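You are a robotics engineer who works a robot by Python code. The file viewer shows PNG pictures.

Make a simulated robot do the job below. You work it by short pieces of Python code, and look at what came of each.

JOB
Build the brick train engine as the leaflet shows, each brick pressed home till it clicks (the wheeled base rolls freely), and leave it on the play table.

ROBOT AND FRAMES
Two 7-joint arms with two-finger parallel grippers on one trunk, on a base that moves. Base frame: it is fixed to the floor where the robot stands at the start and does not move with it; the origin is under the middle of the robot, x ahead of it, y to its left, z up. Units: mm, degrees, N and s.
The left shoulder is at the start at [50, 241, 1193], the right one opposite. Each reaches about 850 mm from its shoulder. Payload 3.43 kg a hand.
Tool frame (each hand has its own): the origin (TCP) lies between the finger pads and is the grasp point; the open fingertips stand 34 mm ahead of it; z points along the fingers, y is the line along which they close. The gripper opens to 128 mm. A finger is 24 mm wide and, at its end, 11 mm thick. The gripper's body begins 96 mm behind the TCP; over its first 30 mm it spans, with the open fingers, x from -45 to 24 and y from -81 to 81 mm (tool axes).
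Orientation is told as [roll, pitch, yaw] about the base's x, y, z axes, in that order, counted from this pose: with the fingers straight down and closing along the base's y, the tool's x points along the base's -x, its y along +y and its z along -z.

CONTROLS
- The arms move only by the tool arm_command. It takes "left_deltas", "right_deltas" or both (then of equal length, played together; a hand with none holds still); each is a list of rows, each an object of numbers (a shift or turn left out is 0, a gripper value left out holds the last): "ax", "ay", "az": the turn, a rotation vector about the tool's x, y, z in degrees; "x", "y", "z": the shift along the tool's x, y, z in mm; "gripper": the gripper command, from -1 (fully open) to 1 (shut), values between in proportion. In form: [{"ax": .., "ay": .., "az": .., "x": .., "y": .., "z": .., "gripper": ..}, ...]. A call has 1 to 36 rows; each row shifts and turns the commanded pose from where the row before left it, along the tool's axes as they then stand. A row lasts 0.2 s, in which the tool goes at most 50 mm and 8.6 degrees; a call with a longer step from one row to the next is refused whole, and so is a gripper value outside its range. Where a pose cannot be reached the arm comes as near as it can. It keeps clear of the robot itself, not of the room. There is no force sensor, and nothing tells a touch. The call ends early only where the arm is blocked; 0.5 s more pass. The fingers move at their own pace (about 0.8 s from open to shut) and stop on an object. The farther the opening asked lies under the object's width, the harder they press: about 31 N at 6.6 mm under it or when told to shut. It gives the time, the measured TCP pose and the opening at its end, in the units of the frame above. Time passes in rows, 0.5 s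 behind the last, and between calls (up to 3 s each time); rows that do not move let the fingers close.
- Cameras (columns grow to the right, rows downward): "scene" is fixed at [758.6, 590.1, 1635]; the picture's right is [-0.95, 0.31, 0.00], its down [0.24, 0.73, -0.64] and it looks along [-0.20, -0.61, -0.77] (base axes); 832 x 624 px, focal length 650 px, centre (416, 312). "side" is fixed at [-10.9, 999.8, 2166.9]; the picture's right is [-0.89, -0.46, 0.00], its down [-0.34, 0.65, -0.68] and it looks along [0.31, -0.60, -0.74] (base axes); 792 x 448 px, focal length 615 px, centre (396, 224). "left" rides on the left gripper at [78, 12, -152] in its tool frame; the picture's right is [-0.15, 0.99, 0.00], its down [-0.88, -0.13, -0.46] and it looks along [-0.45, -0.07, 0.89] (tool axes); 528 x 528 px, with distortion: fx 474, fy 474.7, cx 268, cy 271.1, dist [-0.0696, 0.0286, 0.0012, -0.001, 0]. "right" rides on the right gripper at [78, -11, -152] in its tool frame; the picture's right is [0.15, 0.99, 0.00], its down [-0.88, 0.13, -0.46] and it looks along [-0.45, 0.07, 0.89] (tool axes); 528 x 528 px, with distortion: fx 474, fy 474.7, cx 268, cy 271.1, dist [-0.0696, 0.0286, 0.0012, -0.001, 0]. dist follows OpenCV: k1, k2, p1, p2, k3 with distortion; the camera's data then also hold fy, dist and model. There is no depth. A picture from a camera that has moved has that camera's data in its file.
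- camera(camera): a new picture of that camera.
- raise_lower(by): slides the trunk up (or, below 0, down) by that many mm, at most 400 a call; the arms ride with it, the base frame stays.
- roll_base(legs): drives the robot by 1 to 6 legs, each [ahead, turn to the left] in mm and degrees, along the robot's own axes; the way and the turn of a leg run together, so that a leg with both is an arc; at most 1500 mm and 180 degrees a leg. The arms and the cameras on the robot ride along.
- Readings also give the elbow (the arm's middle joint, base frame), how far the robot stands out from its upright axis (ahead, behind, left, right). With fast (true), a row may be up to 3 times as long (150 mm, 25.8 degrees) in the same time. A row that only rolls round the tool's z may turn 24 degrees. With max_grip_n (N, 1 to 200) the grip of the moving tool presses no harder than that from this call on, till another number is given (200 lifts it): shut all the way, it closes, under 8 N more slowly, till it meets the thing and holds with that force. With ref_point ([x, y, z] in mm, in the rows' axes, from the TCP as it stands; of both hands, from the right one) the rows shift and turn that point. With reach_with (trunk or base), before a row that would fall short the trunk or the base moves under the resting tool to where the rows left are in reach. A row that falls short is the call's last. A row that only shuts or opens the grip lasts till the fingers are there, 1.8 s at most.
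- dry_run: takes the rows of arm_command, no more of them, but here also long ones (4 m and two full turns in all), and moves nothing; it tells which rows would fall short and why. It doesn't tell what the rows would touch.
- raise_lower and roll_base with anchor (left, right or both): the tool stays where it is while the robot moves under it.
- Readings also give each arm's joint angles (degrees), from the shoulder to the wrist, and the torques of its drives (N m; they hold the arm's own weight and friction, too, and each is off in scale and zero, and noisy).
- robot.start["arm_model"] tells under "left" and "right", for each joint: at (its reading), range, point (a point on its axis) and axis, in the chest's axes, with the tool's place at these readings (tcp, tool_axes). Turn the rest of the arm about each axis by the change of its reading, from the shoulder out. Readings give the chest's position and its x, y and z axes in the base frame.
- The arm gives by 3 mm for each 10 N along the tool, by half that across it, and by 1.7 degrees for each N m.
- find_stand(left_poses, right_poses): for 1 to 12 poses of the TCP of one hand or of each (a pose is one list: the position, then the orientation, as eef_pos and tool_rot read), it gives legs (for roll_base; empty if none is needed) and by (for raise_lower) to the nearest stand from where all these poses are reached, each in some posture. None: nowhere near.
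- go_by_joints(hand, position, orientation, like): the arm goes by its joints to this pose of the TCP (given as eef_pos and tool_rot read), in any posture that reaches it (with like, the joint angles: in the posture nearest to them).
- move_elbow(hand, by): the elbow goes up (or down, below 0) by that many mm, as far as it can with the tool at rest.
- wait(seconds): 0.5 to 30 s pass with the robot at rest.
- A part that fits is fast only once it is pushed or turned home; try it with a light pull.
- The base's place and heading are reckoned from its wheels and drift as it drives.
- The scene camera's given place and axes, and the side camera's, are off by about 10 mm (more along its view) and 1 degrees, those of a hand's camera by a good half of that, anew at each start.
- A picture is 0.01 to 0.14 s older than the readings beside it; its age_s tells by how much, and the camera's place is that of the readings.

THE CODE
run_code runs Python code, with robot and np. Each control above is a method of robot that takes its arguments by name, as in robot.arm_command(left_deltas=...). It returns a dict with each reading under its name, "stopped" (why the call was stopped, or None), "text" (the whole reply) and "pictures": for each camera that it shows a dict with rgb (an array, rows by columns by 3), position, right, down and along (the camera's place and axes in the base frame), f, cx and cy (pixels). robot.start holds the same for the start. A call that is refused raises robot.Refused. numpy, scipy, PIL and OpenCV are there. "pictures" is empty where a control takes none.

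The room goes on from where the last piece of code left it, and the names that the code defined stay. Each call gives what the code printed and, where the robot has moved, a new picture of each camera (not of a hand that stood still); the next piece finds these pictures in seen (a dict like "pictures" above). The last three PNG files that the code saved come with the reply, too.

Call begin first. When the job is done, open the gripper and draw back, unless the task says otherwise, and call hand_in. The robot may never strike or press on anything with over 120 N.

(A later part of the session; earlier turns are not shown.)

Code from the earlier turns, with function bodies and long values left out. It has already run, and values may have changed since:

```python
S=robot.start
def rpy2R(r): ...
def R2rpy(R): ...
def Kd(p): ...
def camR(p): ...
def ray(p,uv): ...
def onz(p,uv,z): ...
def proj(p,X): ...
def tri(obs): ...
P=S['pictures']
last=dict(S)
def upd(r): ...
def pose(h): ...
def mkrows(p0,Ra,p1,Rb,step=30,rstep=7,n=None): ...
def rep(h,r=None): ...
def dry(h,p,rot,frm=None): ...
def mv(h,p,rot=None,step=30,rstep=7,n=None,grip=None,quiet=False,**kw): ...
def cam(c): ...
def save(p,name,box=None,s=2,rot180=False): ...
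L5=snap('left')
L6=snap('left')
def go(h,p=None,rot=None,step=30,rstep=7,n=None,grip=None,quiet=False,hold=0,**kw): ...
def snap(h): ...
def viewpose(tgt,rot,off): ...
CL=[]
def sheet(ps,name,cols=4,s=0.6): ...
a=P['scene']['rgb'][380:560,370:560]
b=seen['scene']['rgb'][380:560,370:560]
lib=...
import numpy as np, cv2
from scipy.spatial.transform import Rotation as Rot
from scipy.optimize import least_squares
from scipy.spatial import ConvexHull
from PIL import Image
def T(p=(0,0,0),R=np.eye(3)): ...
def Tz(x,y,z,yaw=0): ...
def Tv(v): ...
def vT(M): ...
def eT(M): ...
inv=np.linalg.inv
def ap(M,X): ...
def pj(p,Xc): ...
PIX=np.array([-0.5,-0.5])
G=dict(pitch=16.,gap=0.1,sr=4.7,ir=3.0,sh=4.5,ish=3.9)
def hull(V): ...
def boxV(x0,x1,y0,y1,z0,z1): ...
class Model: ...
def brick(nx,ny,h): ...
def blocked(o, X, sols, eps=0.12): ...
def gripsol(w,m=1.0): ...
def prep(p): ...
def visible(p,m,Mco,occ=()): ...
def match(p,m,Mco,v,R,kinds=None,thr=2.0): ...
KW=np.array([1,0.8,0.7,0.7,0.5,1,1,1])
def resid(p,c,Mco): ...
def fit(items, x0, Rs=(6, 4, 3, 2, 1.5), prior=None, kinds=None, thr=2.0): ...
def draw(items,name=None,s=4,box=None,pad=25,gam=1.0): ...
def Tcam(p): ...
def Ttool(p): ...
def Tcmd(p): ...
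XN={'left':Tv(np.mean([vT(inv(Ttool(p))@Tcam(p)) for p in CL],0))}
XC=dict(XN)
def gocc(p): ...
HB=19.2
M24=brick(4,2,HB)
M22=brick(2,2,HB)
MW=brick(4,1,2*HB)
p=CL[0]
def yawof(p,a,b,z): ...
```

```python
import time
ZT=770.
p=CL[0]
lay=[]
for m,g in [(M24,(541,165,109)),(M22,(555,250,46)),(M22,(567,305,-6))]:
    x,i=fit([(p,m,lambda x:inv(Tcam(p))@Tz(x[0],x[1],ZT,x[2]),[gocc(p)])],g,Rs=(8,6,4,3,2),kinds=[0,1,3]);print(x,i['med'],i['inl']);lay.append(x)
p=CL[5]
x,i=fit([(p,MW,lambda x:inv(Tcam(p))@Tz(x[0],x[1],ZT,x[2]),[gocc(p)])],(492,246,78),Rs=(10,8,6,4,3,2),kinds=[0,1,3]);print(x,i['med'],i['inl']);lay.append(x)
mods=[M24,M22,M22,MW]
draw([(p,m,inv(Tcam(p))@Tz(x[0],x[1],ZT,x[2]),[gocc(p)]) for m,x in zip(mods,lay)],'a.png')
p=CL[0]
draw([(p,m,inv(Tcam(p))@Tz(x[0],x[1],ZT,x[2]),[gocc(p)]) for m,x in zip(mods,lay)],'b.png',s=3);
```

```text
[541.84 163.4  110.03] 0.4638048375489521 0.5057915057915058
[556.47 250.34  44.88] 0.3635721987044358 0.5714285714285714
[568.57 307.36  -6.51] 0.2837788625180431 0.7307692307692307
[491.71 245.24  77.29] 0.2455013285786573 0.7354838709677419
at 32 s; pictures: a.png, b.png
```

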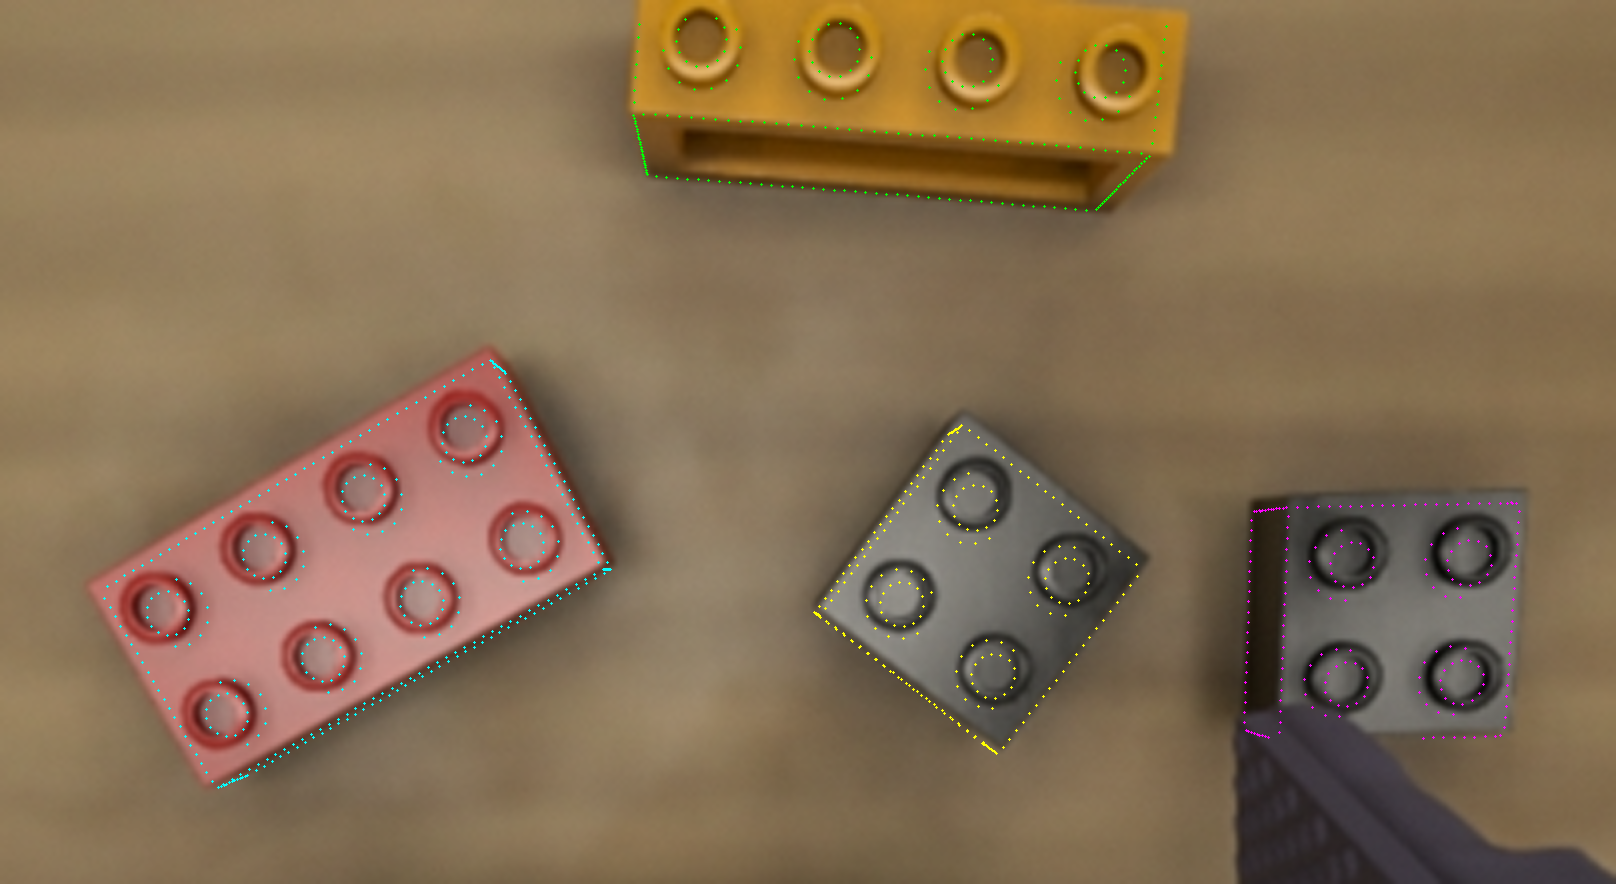

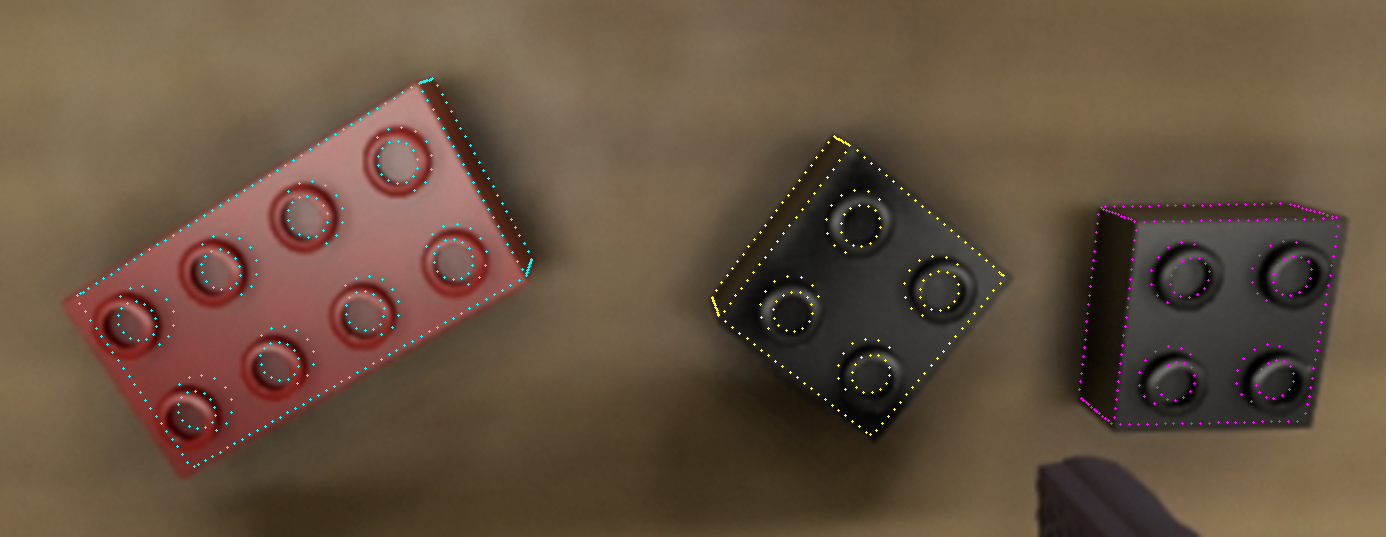

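```python
p=CL[0];lay2=[]
for (m,g),p in zip(zip(mods,lay),[CL[0],CL[0],CL[0],CL[5]]):
    X=np.r_[g[:2],ZT+19];o=p['position'];X=X+(o-X)*0.04
    x,i=fit([(p,m,lambda x:inv(Tcam(p))@Tz(x[0],x[1],x[2],x[3]),[gocc(p)])],[X[0],X[1],X[2]-19,g[2]],Rs=(6,4,3,2),kinds=[0,1,3]);print(x,i['med'],i['inl']);lay2.append(x)
lay2=np.array(lay2)
# per view free camera
Z0=lay2[:,2].mean()
def layT(L,z): return [Tz(l[0],l[1],z,l[-1]) for l in L]
Ts=[Tz(*l) for l in lay2]
dv=[]
t0=time.time()
for p in CL:
    x,i=fit([(p,m,lambda x,M=M:inv(Tcam(p)@Tv(x))@M,[gocc(p)]) for m,M in zip(mods,Ts)],np.zeros(6),Rs=(10,8,6,4,3,2),kinds=[0,1,3],prior=lambda x:x/np.array([5,5,5,1,1,1.]));print(x,i['med'],i['inl']);dv.append(x)
print(time.time()-t0)
```

```text
[541.67 164.03 774.26 109.99] 0.2971965479387938 0.667953667953668
[555.13 249.46 779.15  45.36] 0.24222994932998215 0.84472049689441
[567.08 304.59 778.65  -6.41] 0.16254851515727203 0.9395604395604396
[494.02 245.11 780.95  77.32] 0.12297930727914619 1.0
[ 0.53 -0.46 -0.23 -0.13 -0.12 -0.04] 0.20087502484801056 0.7857142857142857
[ 5.56  2.3  -1.69  0.72 -0.64 -0.08] 0.4095432894485776 0.5290611028315947
[12.91 -6.43  0.08 -1.83 -2.56 -0.7 ] 0.3871393909541073 0.42857142857142855
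[-2.09  0.99 -0.54  0.61  0.56  1.22] 0.35762455942690163 0.6043046357615894
[ 0.03  1.03  0.21  0.18 -0.18  0.23] 0.28636924893167226 0.7177097203728362
[ 2.91 -7.1  -2.69 -1.77 -0.6  -0.3 ] 0.33688936698866084 0.6356687898089172
[-3.08  0.55  5.27  0.07  0.63  0.34] 0.3034623094103479 0.7131147540983607
[-16.78   6.14  -0.74   0.37   3.99   1.7 ] 0.44916274269790457 0.5323854660347551
[-8.91  9.12 -4.12  0.65  2.17  1.  ] 0.43703156704881807 0.4901185770750988
[-0.02  9.53  2.88  1.58 -0.11  0.07] 0.3630451746320813 0.6054794520547945
[ 0.64  5.97  0.82  1.65 -0.12  0.96] 0.5961945595498205 0.4244256348246675
[ 2.89 -3.32 -3.87 -0.92 -0.61 -0.2 ] 0.22012986486578043 0.7403598971722365
6.199960947036743
at 32 s; pictures: none, as the robot has not moved
```

```python
p=CL[0]
x,i=fit([(p,M24,lambda x:inv(Tcam(p))@Tz(x[0],x[1],x[2],x[3]),[gocc(p)])],[540.5,165,779,110],Rs=(4,3,2),kinds=[0,1]);print(x,i['med'],i['inl']);lay2[0]=x
Ts=[Tz(l[0],l[1],779.3,l[3]) for l in lay2]
dv=[];ims=[]
for p in CL:
    its=[(p,m,lambda x,M=M:inv(Tcam(p)@Tv(x))@M,[gocc(p)]) for m,M in zip(mods,Ts)]
    pr=lambda x:x/np.array([3,3,3,1,1,1.])
    x,i=fit(its,np.zeros(6),Rs=(12,9,6,4),kinds=[0],prior=pr)
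    x,i=fit(its,x,Rs=(3,2,1.5),kinds=[0,1,3],prior=pr);print(x,i['med'],i['inl']);dv.append(x)
    ims.append(draw([(a,m,f(x),o) for a,m,f,o in its],s=1.5,box=(0,0,528,360)))
sheet(ims[:6],'a.png',cols=2,s=1);sheet(ims[6:],'b.png',cols=2,s=1)
```

```text
[541.68 164.01 774.94 109.98] 0.15014347307645776 0.8367346938775511
[-0.58 -0.24 -0.93 -0.19  0.13 -0.07] 0.24994685927491728 0.8106312292358804
[ 3.45  0.1  -1.09  0.19 -0.1  -0.07] 0.24829916419215742 0.7291666666666666
[0.19 5.48 1.63 1.08 0.36 0.57] 0.3078165173595758 0.4618585298196949
[ 1.55  0.16 -1.73 -0.02 -0.07 -0.06] 0.2128463619435617 0.845514950166113
[-0.68  1.45 -0.97  0.07  0.03 -0.09] 0.22400297710171382 0.7758620689655172
[ 0.15  0.54 -1.41 -0.1  -0.14 -0.04] 0.34034963763291826 0.6514575411913816
[ 0.25  2.75  2.25  0.18 -0.25 -0.31] 0.18895479885230548 0.801358234295416
[ 3.34  2.94  0.57 -0.29 -0.58 -0.37] 0.25894303597098844 0.7352941176470589
[ 0.56  5.13  1.37 -0.2  -0.1  -0.06] 0.18705450694780051 0.848605577689243
[ 0.67  3.99 -0.16 -0.03 -0.21 -0.09] 0.20353794773888712 0.8093922651933702
[ 1.66  2.53 -2.2   0.15 -0.11 -0.19] 0.22743439083166755 0.8050847457627118
[ 2.42 -0.1  -4.35 -0.46 -0.52 -0.37] 0.2644719906292118 0.7095115681233933
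at 32 s; pictures: a.png, b.png
```

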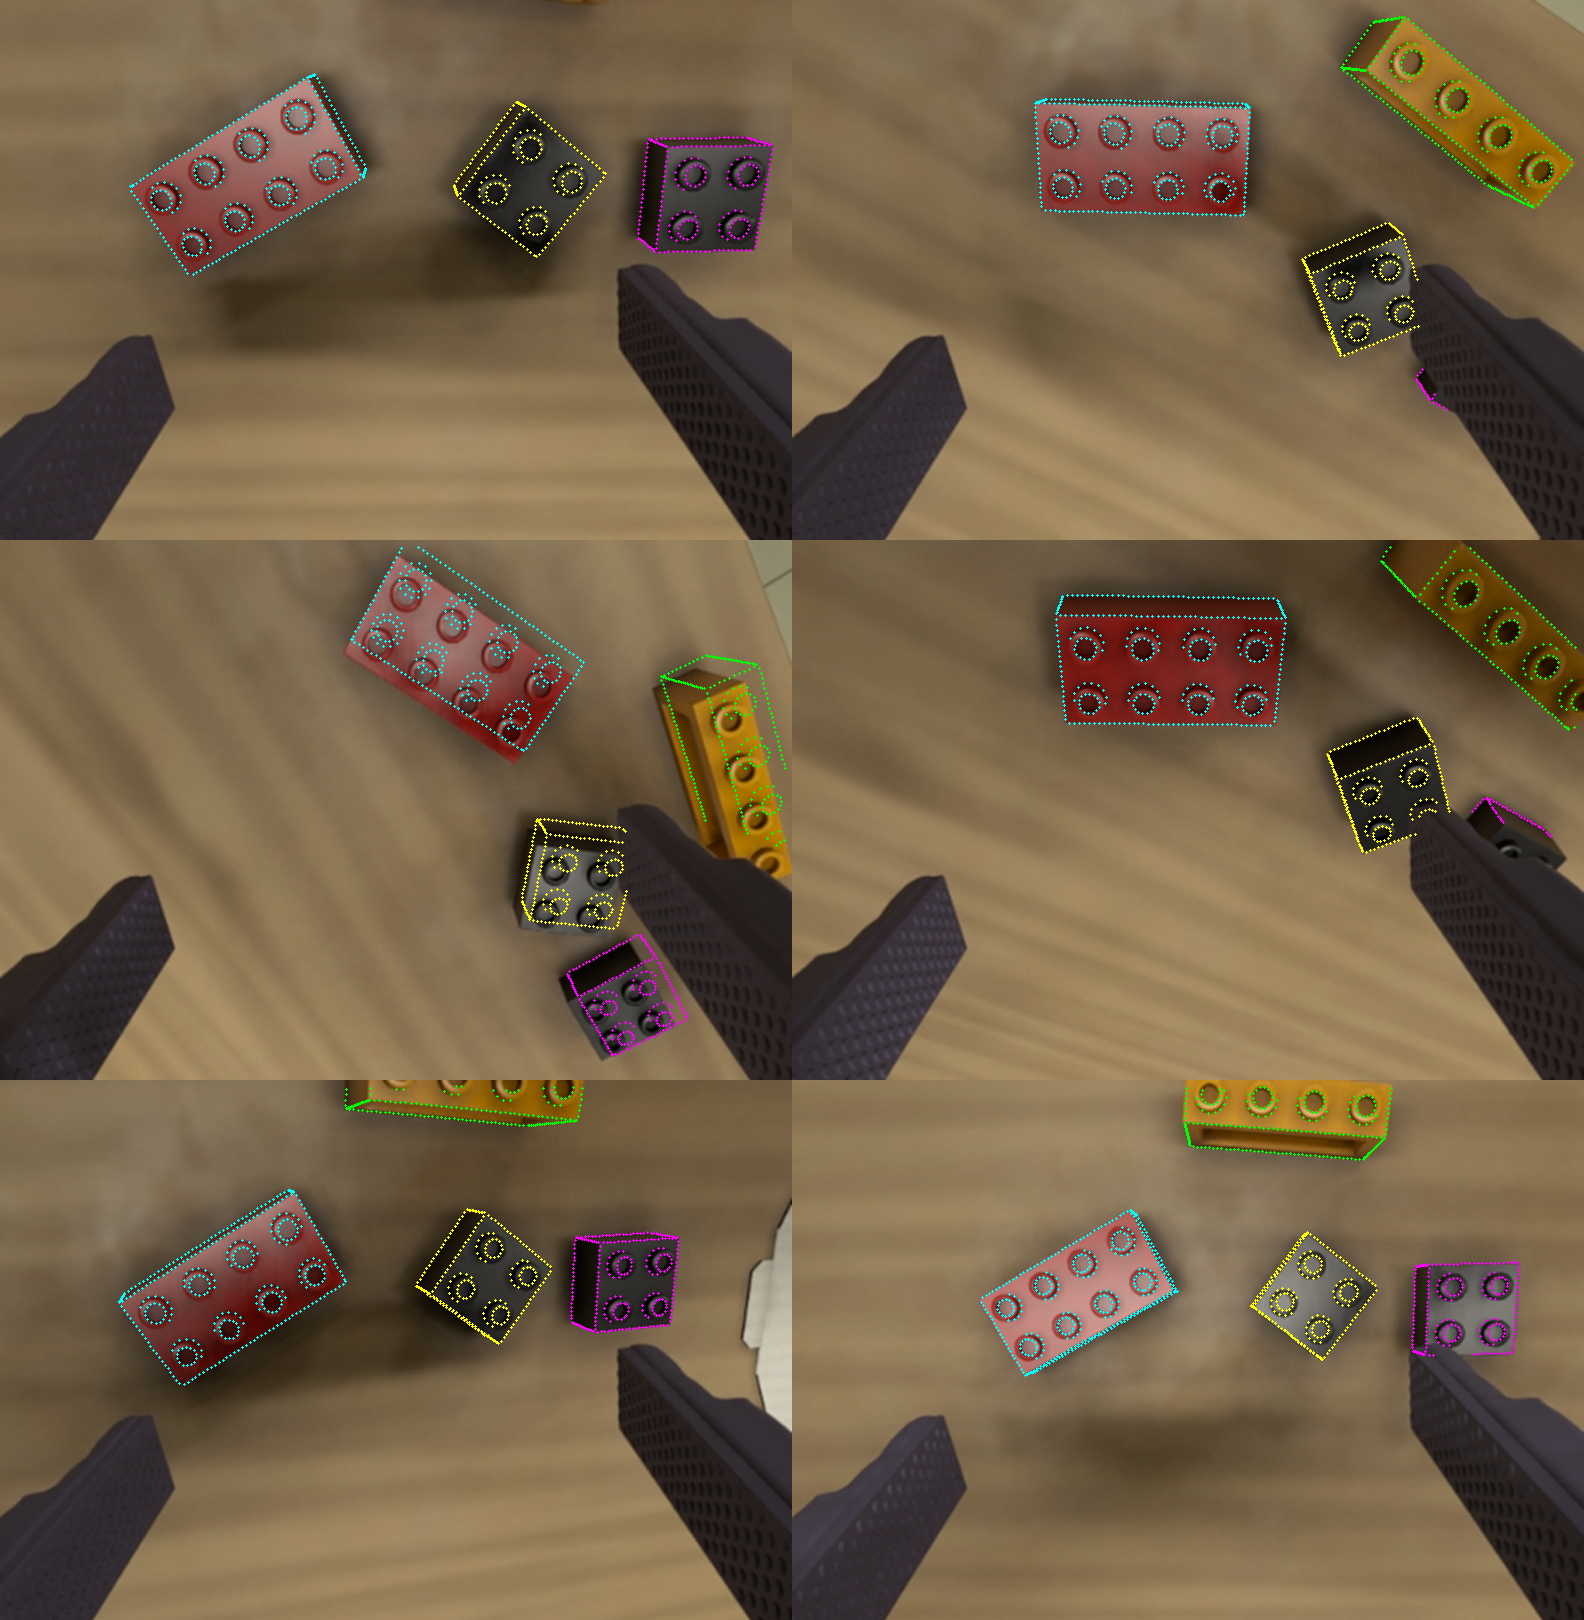

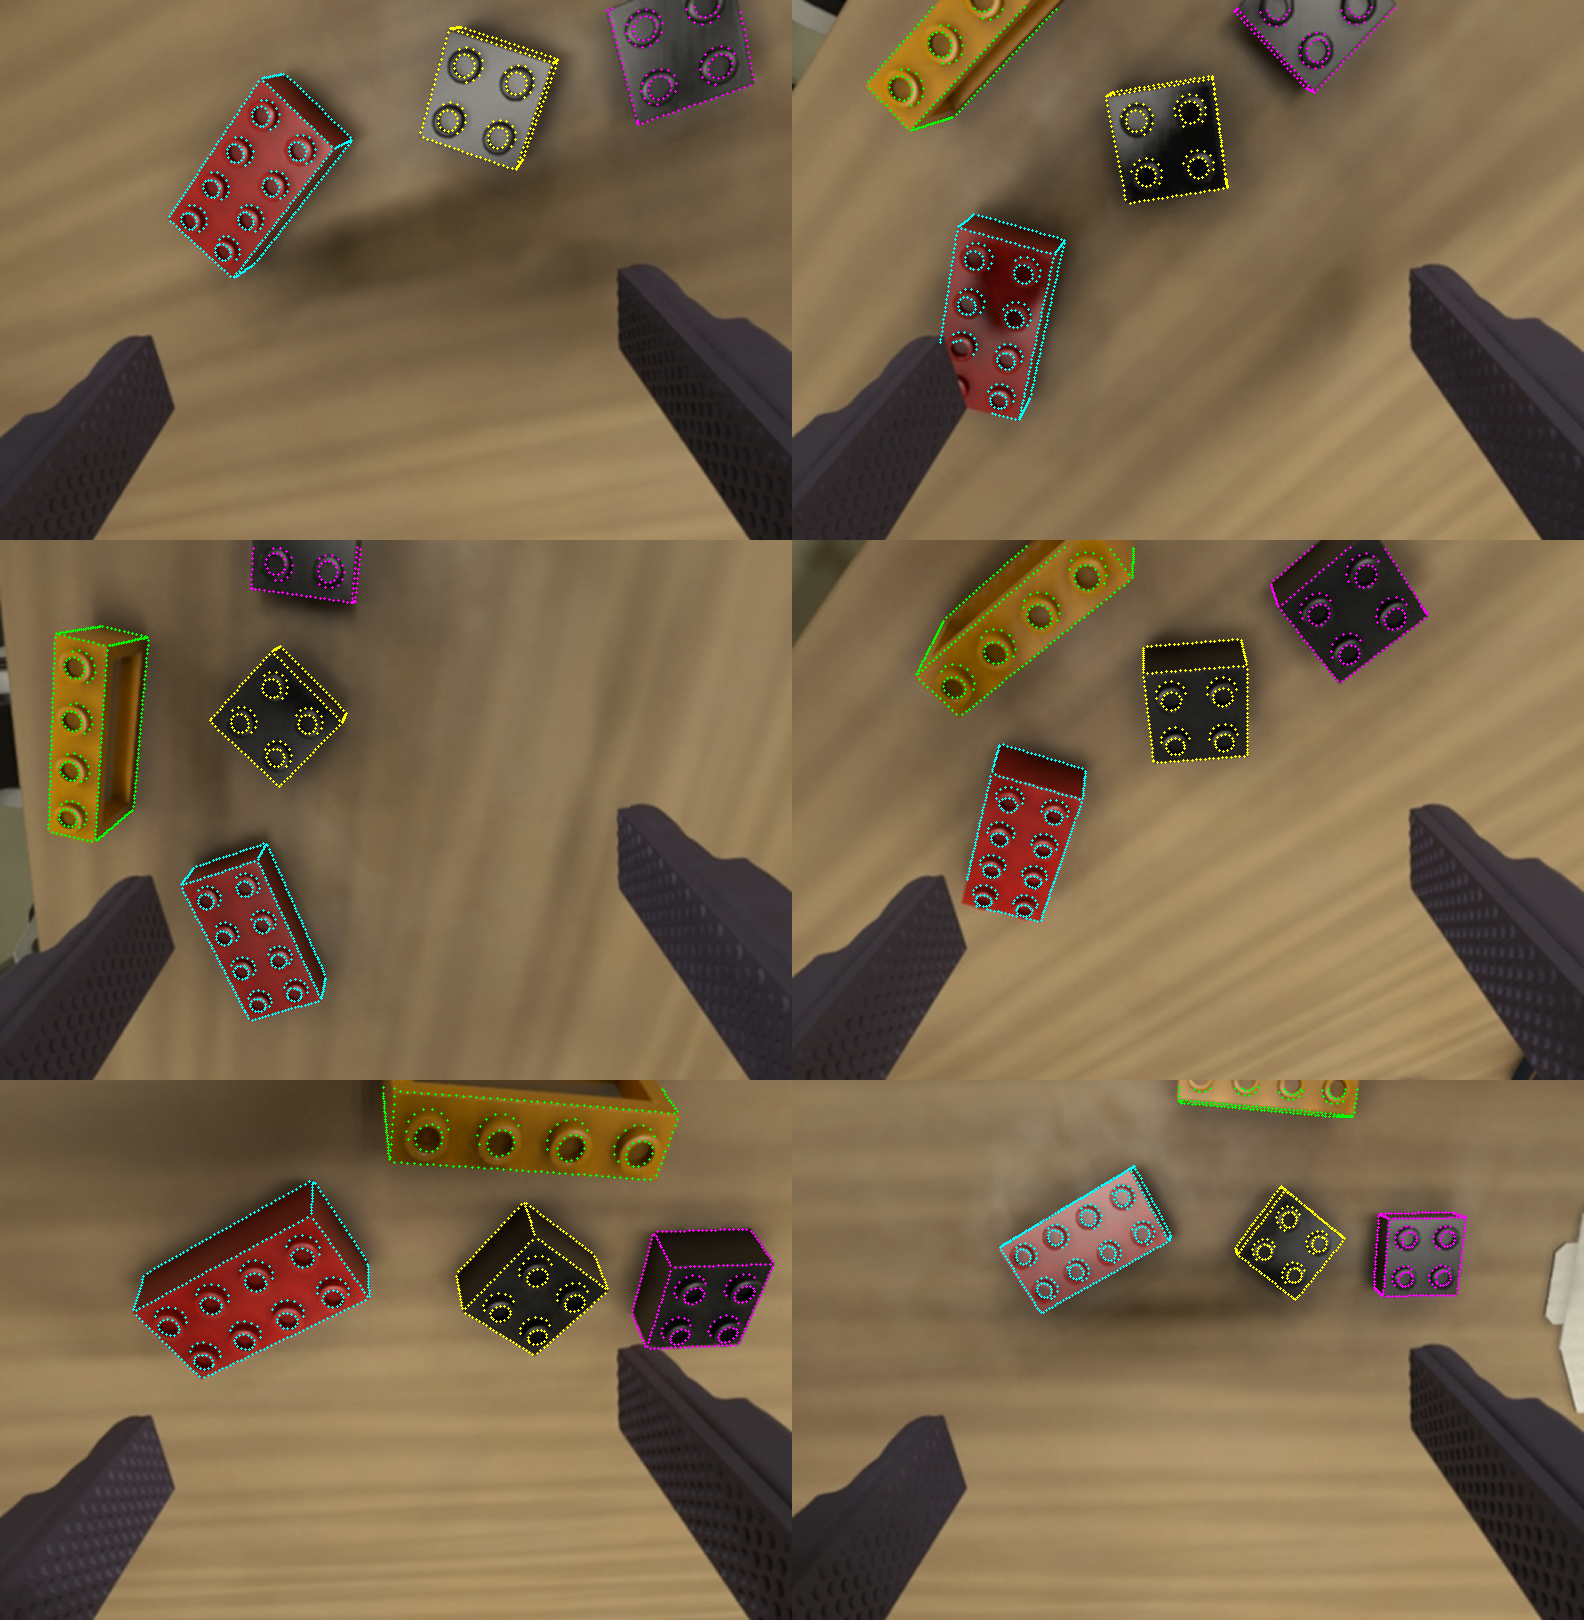

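```python
lib2=r'''
def grads(p):
    if '_g' not in p:
        f=cv2.GaussianBlur(prep(p),(0,0),0.9)
        gx=cv2.Sobel(f,cv2.CV_32F,1,0)/8;gy=cv2.Sobel(f,cv2.CV_32F,0,1)/8
        p['_g']=np.dstack([(gx*gx).sum(2),(gx*gy).sum(2),(gy*gy).sum(2)])
    return p['_g']
def escore(p,uv,n,S):
    g=grads(p);H,W=g.shape[:2]
    a=np.arange(-S,S+1);u=np.round(uv).astype(int)
    cx=np.clip(u[:,0,None]+a,0,W-1);cy=np.clip(u[:,1,None]+a,0,H-1)
    J=g[cy[:,:,None],cx[:,None,:]]
    nx=n[:,0,None,None];ny=n[:,1,None,None]
    e=np.sqrt(np.maximum(J[...,0]*nx*nx+2*J[...,1]*nx*ny+J[...,2]*ny*ny,0))
    e2=np.sqrt(np.maximum(J[...,0]*ny*ny-2*J[...,1]*nx*ny+J[...,2]*nx*nx,0))
    return (np.tanh(e/8)-0.7*np.tanh(e2/8)).mean(0)
def coarse(items,x0,S=20,kinds=(0,1,3),tries=None,prior=None,free=None):
    best=None;p=items[0][0]
    for dx in ([0] if tries is None else tries):
        x=np.array(x0,float)+dx;U=[];N=[];XX=[]
        for _,m,f,occ in items:
            M=f(x);v=visible(p,m,M,occ(x) if callable(occ) else occ)&np.isin(m.k,kinds)
            uv=pj(p,ap(M,m.X[v]));t=pj(p,ap(M,m.X[v]+0.1*m.t[v]))-uv;t/=np.linalg.norm(t,axis=1)[:,None]+1e-9
            U.append(uv);N.append(np.c_[-t[:,1],t[:,0]]);XX.append(m.X[v])
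        U=np.vstack(U);sc=escore(p,U,np.vstack(N),S);j=np.unravel_index(sc.argmax(),sc.shape)
        if best is None or sc.max()>best[0]: best=(sc.max(),x,U+[j[1]-S,j[0]-S],XX)
    s,x,U,XX=best;free=list(range(len(x))) if free is None else free
    def full(y): z=x.copy();z[free]=y;return z
    def F(y):
        z=full(y);r=(np.vstack([pj(p,ap(it[2](z),X)) for it,X in zip(items,XX)])-U).ravel()*0.1
        return r if prior is None else np.r_[r,prior(z)]
    return full(least_squares(F,x[free]).x),s
'''
open('lib2.py','w').write(lib2);exec(lib2)
def perview(ps,mods,Ts,base=Tcam):
    dv=[]
    for p in ps:
        its=[(p,m,lambda x,M=M:inv(base(p)@Tv(x))@M,[gocc(p)]) for m,M in zip(mods,Ts)]
        pr=lambda x:x/np.array([3,3,3,1,1,1.])
        x,s=coarse(its,np.zeros(6),prior=pr)
        x,i=fit(its,x,Rs=(4,3,2,1.5),kinds=[0,1,3],prior=pr);print(x,round(s,2),round(i['med'],2),round(i['inl'],2));dv.append(x)
    return dv
dv=perview(CL,mods,Ts)
from scipy.sparse import lil_matrix
def BA(ps,mk,g0,lay0,z0,cams,its=3,kinds=(0,1,2,3,4),gs=None):
    # mk(g)->models ; cams absolute; gauge by weak prior on cams
    g=np.array(g0,float);lay=np.array(lay0,float);cams=[c.copy() for c in cams];ng=len(g);nl=lay.size
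    for it in range(its):
        ms=mk(g);dX=[]
        for k in range(ng):
            e=np.zeros(ng);e[k]=1e-3;dX.append([(a.X-b.X)/1e-3 for a,b in zip(mk(g+e),ms)])
        C=[]
        for j,p in enumerate(ps):
            Ms=[inv(cams[j])@Tz(l[0],l[1],z0,l[2]) for l in lay]
            for o,m in enumerate(ms):
                occ=[gocc(p)]+[(ms[k].sol[:1],Ms[k]) for k in range(len(ms)) if k!=o]
                c=match(p,m,Ms[o],visible(p,m,Ms[o],occ),2 if it==0 else 1.5,list(kinds))
                if c is not None and len(c['X']): c['D']=np.array([d[o][c['i']] for d in dX]);C.append((j,o,c))
        def F(x):
            dg=x[:ng];L=lay+x[ng:ng+nl].reshape(-1,3);dc=x[ng+nl:].reshape(-1,6);r=[]
            Ci=[inv(cams[j]@Tv(dc[j])) for j in range(len(ps))];Lo=[Tz(l[0],l[1],z0,l[2]) for l in L]
            for j,o,c in C:
                c2=dict(c);c2['X']=c['X']+np.tensordot(dg,c['D'],1);r.append(resid(ps[j],c2,Ci[j]@Lo[o]))
            r=np.concatenate(r);sg=0.35;r=np.sign(r)*sg*np.sqrt(np.log1p((r/sg)**2))
            return np.r_[r,dc.ravel()*0.02,dg*0.05]
        o=least_squares(F,np.zeros(ng+nl+6*len(ps)),max_nfev=12);x=o.x
        g+=x[:ng];lay+=x[ng:ng+nl].reshape(-1,3);cams=[c@Tv(d) for c,d in zip(cams,x[ng+nl:].reshape(-1,6))]
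        print(g,np.median(np.abs(o.fun)))
    return g,lay,cams
def mkL(g):
    G.update(ir=g[0],ish=g[1],sr=g[2]);out=[]
    for nx,ny,h,gap in [(4,2,g[3],g[5]),(2,2,g[3],g[6]),(2,2,g[3],g[6]),(4,1,g[4],g[7])]:
        G['gap']=gap;out.append(brick(nx,ny,h))
    G['gap']=0.1
    return out
t0=time.time()
gL,layL,camsL=BA(CL,mkL,[3.0,3.9,4.7,19.2,38.4,.1,.1,.1],[[l[0],l[1],l[3]] for l in lay2],779.3,[Tcam(p)@Tv(d) for p,d in zip(CL,dv)],its=4)
print(layL,time.time()-t0)
```

```text
[-0.59 -0.27 -0.94 -0.2   0.13 -0.07] 0.67 0.25 0.82
[ 3.51  0.14 -1.09  0.2  -0.12 -0.07] 0.68 0.25 0.73
[ 4.67 -1.09 -2.83  0.15  0.05  0.17] 0.59 0.28 0.71
[ 1.51  0.17 -1.74 -0.02 -0.07 -0.06] 0.72 0.21 0.83
[-0.74  1.3  -0.98  0.04  0.04 -0.09] 0.67 0.23 0.78
[-0.01  0.49 -1.33 -0.11 -0.11 -0.01] 0.68 0.34 0.65
[-0.06  2.77  2.19  0.18 -0.19 -0.29] 0.63 0.19 0.8
[ 2.61  2.78  0.41 -0.35 -0.41 -0.3 ] 0.63 0.28 0.71
[ 0.56  5.17  1.37 -0.19 -0.1  -0.05] 0.65 0.18 0.86
[ 0.67  3.97 -0.18 -0.04 -0.21 -0.09] 0.67 0.21 0.81
[ 1.68  2.54 -2.2   0.15 -0.12 -0.19] 0.7 0.23 0.8
[ 1.01  1.91 -2.89 -0.03 -0.28 -0.25] 0.66 0.27 0.71
[ 2.9   4.03  4.58 18.62 37.75  0.36  0.33  0.31] 0.16133567888386843
[ 2.9   4.07  4.58 18.58 37.68  0.38  0.35  0.33] 0.15649050800789677
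[ 2.9   4.06  4.59 18.57 37.66  0.38  0.35  0.34] 0.15745769686517966
[ 2.9   4.06  4.59 18.57 37.65  0.38  0.35  0.34] 0.15697047520802673
[[541.65 164.48 110.17]
 [554.81 248.72  45.69]
 [566.16 303.12  -6.06]
 [494.38 244.1   77.57]] 36.287513732910156
at 32 s; pictures: none, as the robot has not moved
```

```python
def handeye(ps,cams,src,X0,scale=True,tilt=False,piv=(550,230,779.3),show=True):
    piv=np.array(piv)
    def res(x):
        X=X0@Tv(x[:6]);W=T(piv)@Tv(np.r_[x[6:9],x[9:11]*tilt,x[11]])@T(-piv);s=1+x[12]*0.01*scale;r=[]
        for p,c in zip(ps,cams):
            c=c.copy();c[:3,3]=piv+(c[:3,3]-piv)*s
            E=inv(src(p))@W@c@inv(X)
            r.append(vT(E))
        return np.array(r)
    wt=np.array([1,1,1,3,3,3.])
    o=least_squares(lambda x:np.r_[(res(x)*wt).ravel(),x*0.01],np.zeros(13));x=o.x
    sd=np.sqrt(np.diag(inv(o.jac.T@o.jac)))*np.std(o.fun)
    if show: print('x',x,'\nsd',sd,'\nres sd',res(x).std(0))
    return x,res(x)
for nm,src in [('cam',lambda p:Tcam(p)@inv(XN['left'])),('tool',Ttool),('cmd',Tcmd)]:
    for sc_ in (True,False):
        print(nm,sc_);x,r=handeye(CL,camsL,src,XN['left'],scale=sc_)
    print(r)
```

```text
cam True
x [ 5.7   1.89  6.45 -0.08 -0.32 -0.13  4.52  3.61  0.46 -0.    0.   -0.27 -1.07] 
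sd [ 0.47  0.47  1.66  0.05  0.12  0.18  0.39  0.34  0.73 49.55 49.55  0.21  0.63] 
res sd [0.46 0.72 0.65 0.2  0.15 0.06]
cam False
x [ 5.7   2.15  3.84 -0.08 -0.31 -0.14  4.02  3.9   0.17  0.    0.   -0.26  0.  ] 
sd [ 0.48  0.45  0.62  0.05  0.12  0.19  0.27  0.31  0.72 50.38 50.38  0.21 50.38] 
res sd [0.46 0.73 0.69 0.2  0.15 0.06]
[[ 0.7  -0.14 -0.16 -0.02 -0.34 -0.06]
 [-0.66  0.61  0.43 -0.34  0.1   0.01]
 [ 0.63  0.75 -1.17  0.    0.11  0.12]
 [-0.33 -0.98  0.83 -0.2  -0.12  0.02]
 [ 0.11 -0.86  0.48 -0.   -0.17 -0.11]
 [-0.1  -0.43 -0.55 -0.05  0.08  0.03]
 [-0.68 -0.02  1.46  0.38  0.18 -0.06]
 [-0.29  1.44 -0.07  0.36  0.13 -0.05]
 [ 0.49 -0.96  0.09  0.01  0.08  0.09]
 [-0.   -0.01 -0.33 -0.12 -0.02  0.03]
 [-0.27  0.7  -0.23 -0.1   0.11 -0.03]
 [ 0.42 -0.11 -0.76  0.09 -0.14  0.02]]
tool True
x [ 6.1   2.91  4.38 -0.08 -0.4  -0.    4.93  3.89  1.1  -0.   -0.   -0.42 -0.4 ] 
sd [ 0.52  0.52  1.82  0.05  0.13  0.2   0.43  0.38  0.79 54.14 54.14  0.23  0.69] 
res sd [0.76 0.55 0.59 0.22 0.2  0.07]
tool False
x [ 6.1   3.01  3.4  -0.08 -0.4  -0.    4.74  4.    0.99  0.    0.   -0.42  0.  ] 
sd [ 0.52  0.49  0.67  0.05  0.13  0.2   0.29  0.33  0.77 54.25 54.25  0.23 54.25] 
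res sd [0.76 0.54 0.61 0.22 0.2  0.07]
[[ 0.96  0.36 -0.03 -0.07 -0.45 -0.05]
 [ 0.35 -0.34 -0.22 -0.25  0.05 -0.07]
 [-0.21 -0.56 -0.02  0.05  0.21  0.04]
 [-0.23  0.46 -0.   -0.05 -0.04 -0.05]
 [ 1.15 -0.93  0.25 -0.09 -0.25 -0.02]
 [-0.55 -0.04 -1.12 -0.16  0.18  0.07]
 [-0.17  0.63  0.51  0.41  0.3   0.07]
 [ 0.36  0.96  1.37  0.49  0.   -0.18]
 [-0.98 -0.15 -0.11 -0.08  0.13  0.05]
 [ 0.49 -0.59 -0.91 -0.23 -0.02  0.07]
 [-1.62 -0.23  0.22 -0.08 -0.02  0.02]
 [ 0.45  0.41  0.09  0.08 -0.09  0.05]]
cmd True
x [ 7.67  2.6   2.   -0.11 -0.86  0.44  3.53  4.61 -0.15  0.   -0.   -0.89  0.75] 
sd [ 0.56  0.55  1.96  0.06  0.14  0.21  0.46  0.41  0.85 58.27 58.27  0.25  0.74] 
res sd [0.86 0.65 0.54 0.19 0.2  0.17]
cmd False
x [ 7.66  2.42  3.84 -0.11 -0.87  0.45  3.88  4.4   0.06  0.    0.   -0.9   0.  ] 
sd [ 0.56  0.53  0.73  0.06  0.14  0.22  0.31  0.36  0.83 58.62 58.62  0.25 58.62] 
res sd [0.87 0.65 0.56 0.19 0.2  0.17]
[[ 1.57 -0.06  0.7   0.02 -0.46 -0.09]
 [ 1.2   0.16  0.12 -0.36  0.14  0.09]
 [-0.35  0.12 -0.48 -0.17  0.2  -0.2 ]
 [ 0.01 -0.    0.17 -0.14 -0.05  0.18]
 [ 0.58  0.12  0.36  0.19 -0.35  0.14]
 [-0.42 -1.29 -1.03  0.06  0.18  0.22]
 [ 0.22  0.98 -0.07  0.39  0.16  0.1 ]
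 [-0.22  0.86  0.21  0.18 -0.   -0.22]
 [ 0.08 -0.23 -0.78 -0.1  -0.08  0.21]
 [ 0.15 -1.06 -0.25 -0.08 -0.03 -0.09]
 [-0.98 -0.23  0.04  0.06  0.18 -0.26]
 [-1.84  0.64  1.03 -0.04  0.1  -0.08]]
at 32 s; pictures: none, as the robot has not moved
```

```python
G.update(gap=0.35,ir=2.9,ish=4.06,sr=4.6)
def brick(nx,ny,h):
    m=Model();P=G['pitch'];a=nx*P/2-G['gap'];b=ny*P/2-G['gap']
    m.box(-a,a,-b,b,0.3,h-0.3)
    for i in range(nx):
        for j in range(ny): m.stud((i-(nx-1)/2)*P,(j-(ny-1)/2)*P,h-0.3)
    return m
M24=brick(4,2,19.2);M22=brick(2,2,19.2);MW=brick(4,1,38.4)
ZT=779.2
DX={'left':Tv([5.7,2.3,3.8,-0.08,-0.33,-0.1])}
XC['left']=XN['left']@DX['left']
def fingers(w):
    m=Model()
    for g in(-1,1):
        y=g*w/2
        m.line((-12,y,34),(12,y,34));m.line((12,y,34),(12,y,-20));m.line((-12,y,34),(-12,y,-20));m.line((12,y,34),(12,y+g*11,34))
    return m
draw([(CL[6],fingers(128),inv(XC['left']),[]),(CL[6],fingers(128),inv(XN['left']),[])],'a.png',s=3,box=(0,130,528,400))
# right nominal from start data
pr_=snap('right'); print(inv(Ttool(pr_))@Tcam(pr_))
dry('right',[620,-120,900],[0,0,0])
r=go('left',[560,300,980],[0,0,0])
r=go('right',[600,-200,960],[0,0,0]);print(last['right_joint angles'],last['stands out'])
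```

```text
[[   0.15   -0.88   -0.45   76.74]
 [   0.99    0.13    0.07  -10.63]
 [   0.     -0.46    0.89 -149.5 ]
 [   0.      0.      0.      1.  ]]
every row is in reach
left cmd [560. 300. 980.] [0. 0. 0.] -> meas [562.2 300.4 979.3] [-0.2, 0.1, -0.1] w 128.0 elb [408.3, 550.9, 1147.1]  
right cmd [ 600. -200.  960.] [0. 0. 0.] -> meas [ 600.3 -200.1  961.2] [-0.2, 0.0, 0.2] w 127.9 elb [425.1, -364.2, 1373.1]  
[-40.8, 144.0, 25.9, 116.2, 118.6, -51.6, 47.6] [457.0, 280.0, 566.0, 488.0]
at 34 s; pictures: scene, right, left, side, a.png
```

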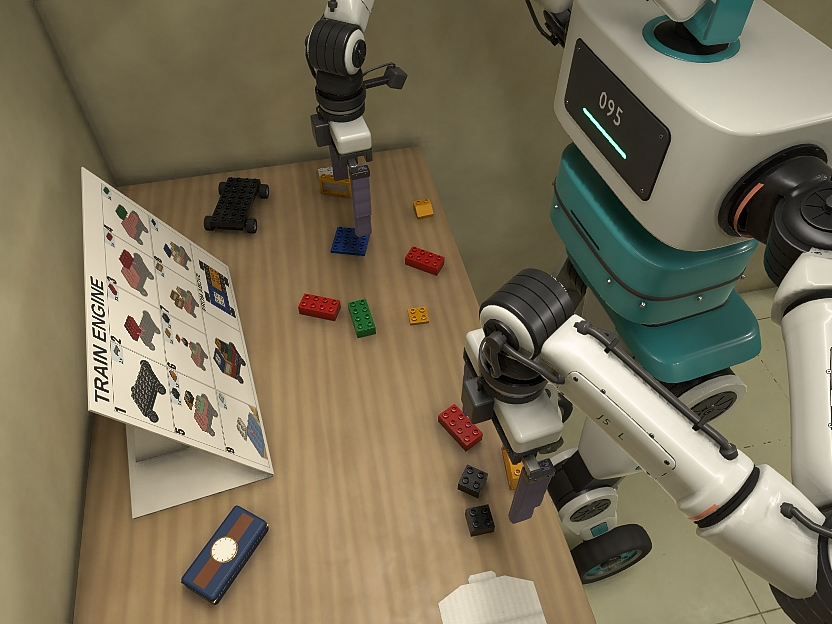

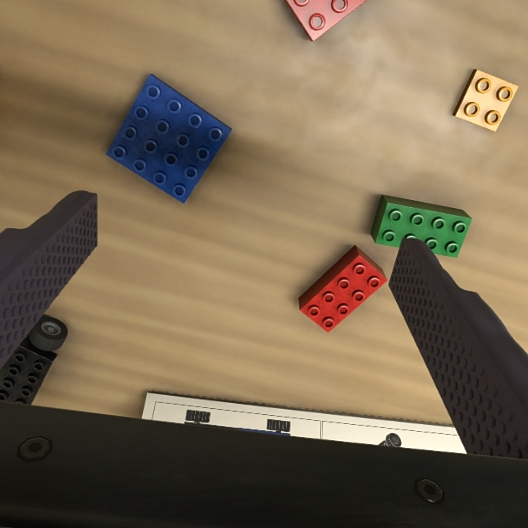

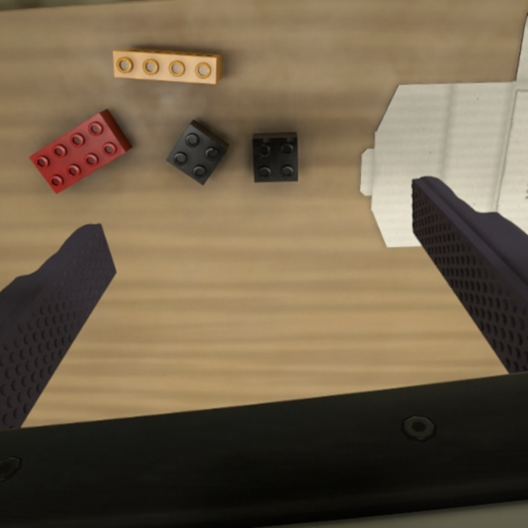

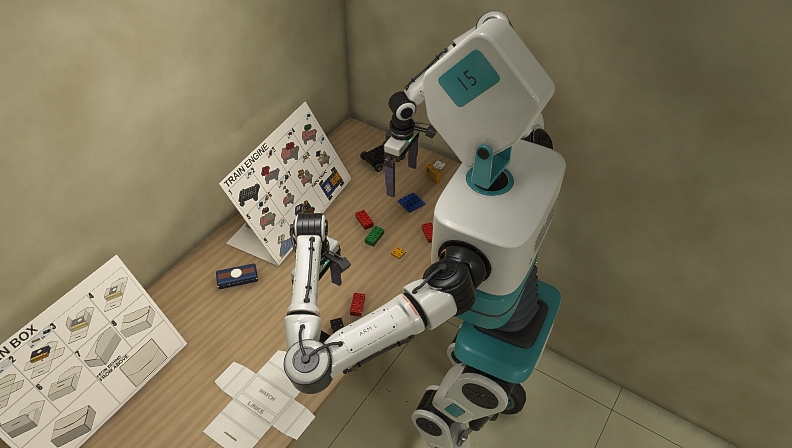

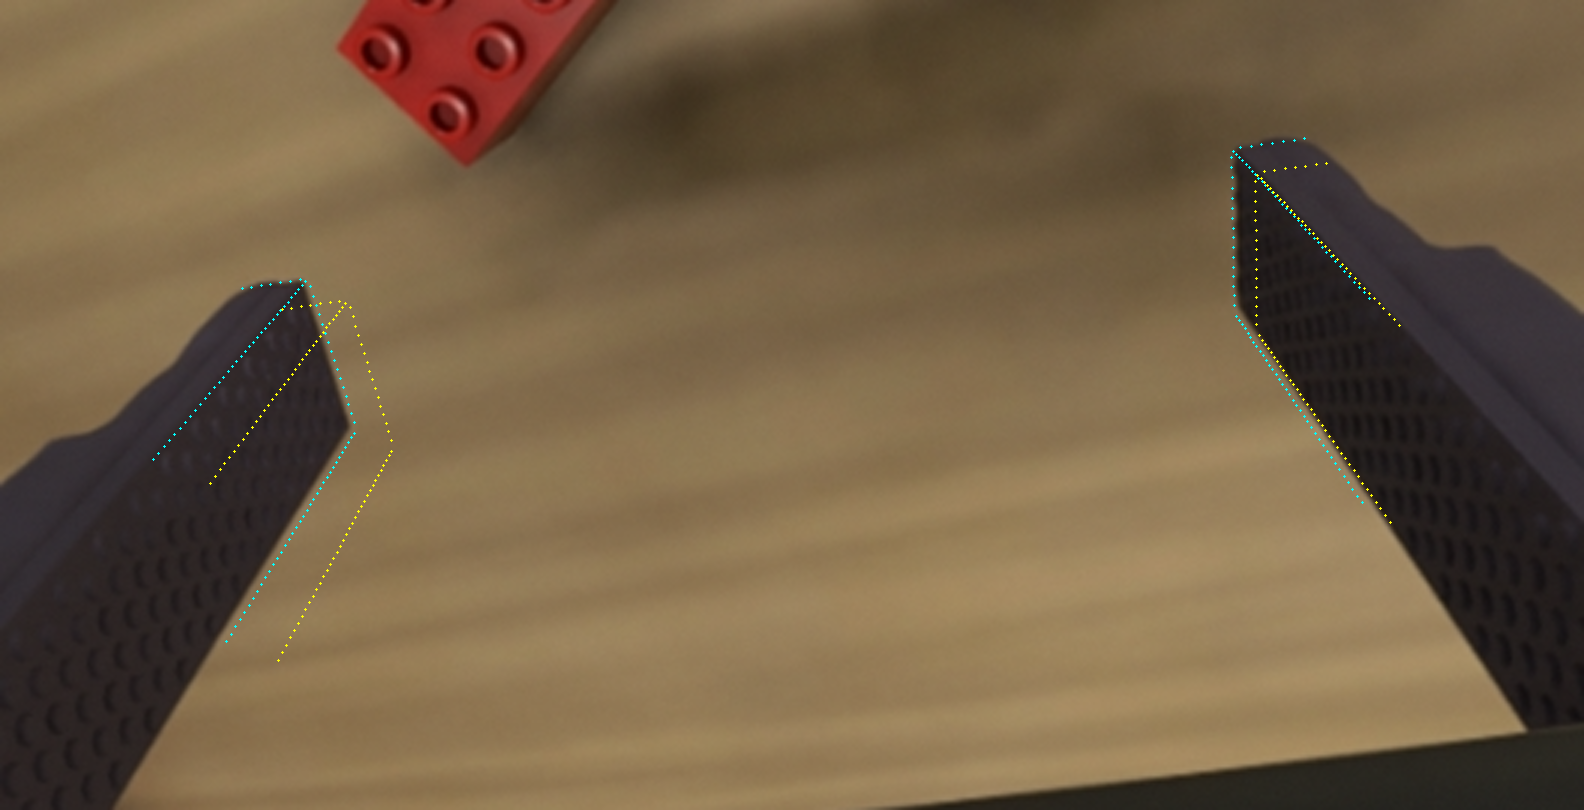

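```python
AM=S['arm_model']
def fk(h,q):
    a=AM[h];M=np.eye(4);pts=[]
    for i in range(7):
        P_=np.array(a['point'][i]);ax=np.array(a['axis'][i]);ax=ax/np.linalg.norm(ax)
        pts.append(ap(M,P_))
        R=Rot.from_rotvec(ax*np.radians(q[i]-a['at'][i])).as_matrix()
        M=M@T(P_-R@P_,R)
    U,_,Vt=np.linalg.svd(np.array(a['tool_axes']).T)
    return M@T(a['tcp'],U@Vt),np.array(pts)
def Tchest(): 
    U,_,Vt=np.linalg.svd(np.array(last['chest axes']).T);return T(last['chest position'],U@Vt)
M,pts=fk('right',last['right_joint angles']);print(eT(Tchest()@M),ap(Tchest(),pts[3]))
rng=np.random.default_rng(0)
def iks(h,p,rot,n=40,dz=0,Tc=None):
    Tc=(Tchest() if Tc is None else Tc).copy();Tc[2,3]+=dz;Tg=inv(Tc)@T(p,rpy2R(rot));lo,hi=np.array(AM[h]['range']).T;out=[]
    for k in range(n):
        o=least_squares(lambda q:vT(inv(Tg)@fk(h,q)[0])*[1,1,1,4,4,4],rng.uniform(lo+2,hi-2),bounds=(lo+2,hi-2),max_nfev=40)
        if o.cost<0.5: out.append(np.r_[o.x,ap(Tc,fk(h,o.x)[1][3])])
    return np.array(out)
R1=seen['right']
pb=onz(R1,[(170,137),(343,290),(422,229),(488,100)],795);print(pb)
for nm,p_,rot in [('base',[780,-430,820],[0,0,70]),('white',[591,-470,815],[0,0,0]),('slope',[445,-320,820],[0,0,0]),('mid',[600,50,840],[0,0,0])]:
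    for dz in (0,-100):
        o=iks('right',p_,rot,n=20,dz=dz)
        print(nm,dz,len(o))
        if len(o): print(np.round(o[np.argsort(-o[:,8])][[0,len(o)//2,-1]]))
```

```text
[ 600.01 -199.55  961.84 -179.81   -0.03 -179.81] [ 425.27 -364.89 1377.31]
[[ 593.91 -265.9   795.  ]
 [ 689.32 -128.29  795.  ]
 [ 631.55  -82.87  795.  ]
 [ 538.54  -66.06  795.  ]]
base 0 9
[[  82.   13.  119.   26. -112.  -71. -107.  538. -274. 1144.]
 [  86.   32. -140.   26.  -42.   67.   95.  512. -344. 1161.]
 [  79.   36. -105.   26.  106.  -73.  -81.  501. -355. 1140.]]
base -100 7
[[  95.    7.  115.   39.   67.   78.   68.  549. -246. 1111.]
 [ 101.   11.  135.   39.   44.   72.   72.  543. -264. 1137.]
 [  74.   40.  -54.   39. -117.   95.  103.  484. -378. 1037.]]
white 0 11
[[  64.   -6.   86.   87.  116.   90.  100.  523. -177. 1061.]
 [ 111.   17.  144.   87.   51.   37.  106.  524. -292. 1284.]
 [  97.   78. -125.   87.   93.  -61.    9.  327. -490. 1194.]]
white -100 12
[[  84.   -7.   92.   93.   96.   88.   94.  552. -172. 1064.]
 [ -32.  127.   -9.   93.  129.  -49.   -3.  359. -440. 1240.]
 [  72.   84.  -79.   93.   88.  -84.    9.  293. -497. 1084.]]
slope 0 9
[[ 106.  -14.  139.  134.  112.   47.   59.  540. -125. 1265.]
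 [ -39.  124.  -14.  134.   66.  -31.   66.  367. -448. 1316.]
 [  58.   93.  -93.  134. -114.   64. -134.  248. -501. 1193.]]
slope -100 10
[[ 123.  -21.  129.  141.   88.   50.   72.  497.  -94. 1247.]
 [  27.  106.  -44.  141.   87.  -69.   42.  225. -492. 1167.]
 [  43.  103.  -58.  141.   85.  -74.   42.  217. -496. 1142.]]
mid 0 6
[[ 116.  -11. -145.   94.  129.  -36.   71.  524. -121. 1311.]
 [  57.   12.  -73.   94.   58. -100.   75.  506. -233. 1035.]
 [  71.   13.  -90.   94. -108.   87.  -99.  534. -242. 1097.]]
mid -100 7
[[ 134.  -12. -145.   98.  152.  -41.   55.  472. -116. 1292.]
 [  64.    9.  -64.   98. -115.  113. -102.  525. -220.  967.]
 [  82.   14.  -85.   98.   83.  -94.   84.  547. -245. 1055.]]
at 34 s; pictures: none, as the robot has not moved
```

```python
r=go('right',[580,-230,1020],[0,0,0])
r=upd(robot.roll_base(legs=[[-220,0],[0,14],[246,0]])); print(r['text'])
cmd={h:pose(h) for h in('left','right')}
```

```text
right cmd [ 580. -230. 1020.] [0. 0. 0.] -> meas [ 579.6 -229.2 1020. ] [0.1, -0.1, 0.2] w 127.9 elb [369.2, -417.6, 1363.3]  
time: 39.5
left_eef_pos: [496.7, 442.8, 978.6]
left_tool_rot: [-0.1, 0.1, 14.3]
left_width: 128.0
left_joint angles: [71.7, 59.2, -64.3, 124.2, 87.9, -103.2, 62.5]
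left_joint torques: [8.33, 1.7, 4.02, 1.2, 0.16, 0.1, -0.19]
left_elbow: [287.6, 647.7, 1147.1]
right_eef_pos: [646.1, -65.1, 1020.5]
right_tool_rot: [0.0, 0.0, 14.6]
right_width: 127.9
right_joint angles: [-31.7, 131.2, 30.2, 119.1, 117.5, -67.2, 45.4]
right_joint torques: [9.23, 3.76, 5.4, -2.87, 0.08, -0.17, -0.18]
right_elbow: [489.9, -297.4, 1365.3]
trunk travel left (down, up): [-364.0, 37.0]
robot x, y, heading: [200.1, 111.7, 14.3]
stands out: [434.0, 280.0, 566.0, 542.0]
chest position: [202.0, 111.2, 1192.9]
chest axes: [[0.9679, 0.2513, -0.0004], [-0.2513, 0.9679, 0.0], [0.0004, 0.0001, 1.0]]
at 40 s; pictures: scene, right, left, side
```

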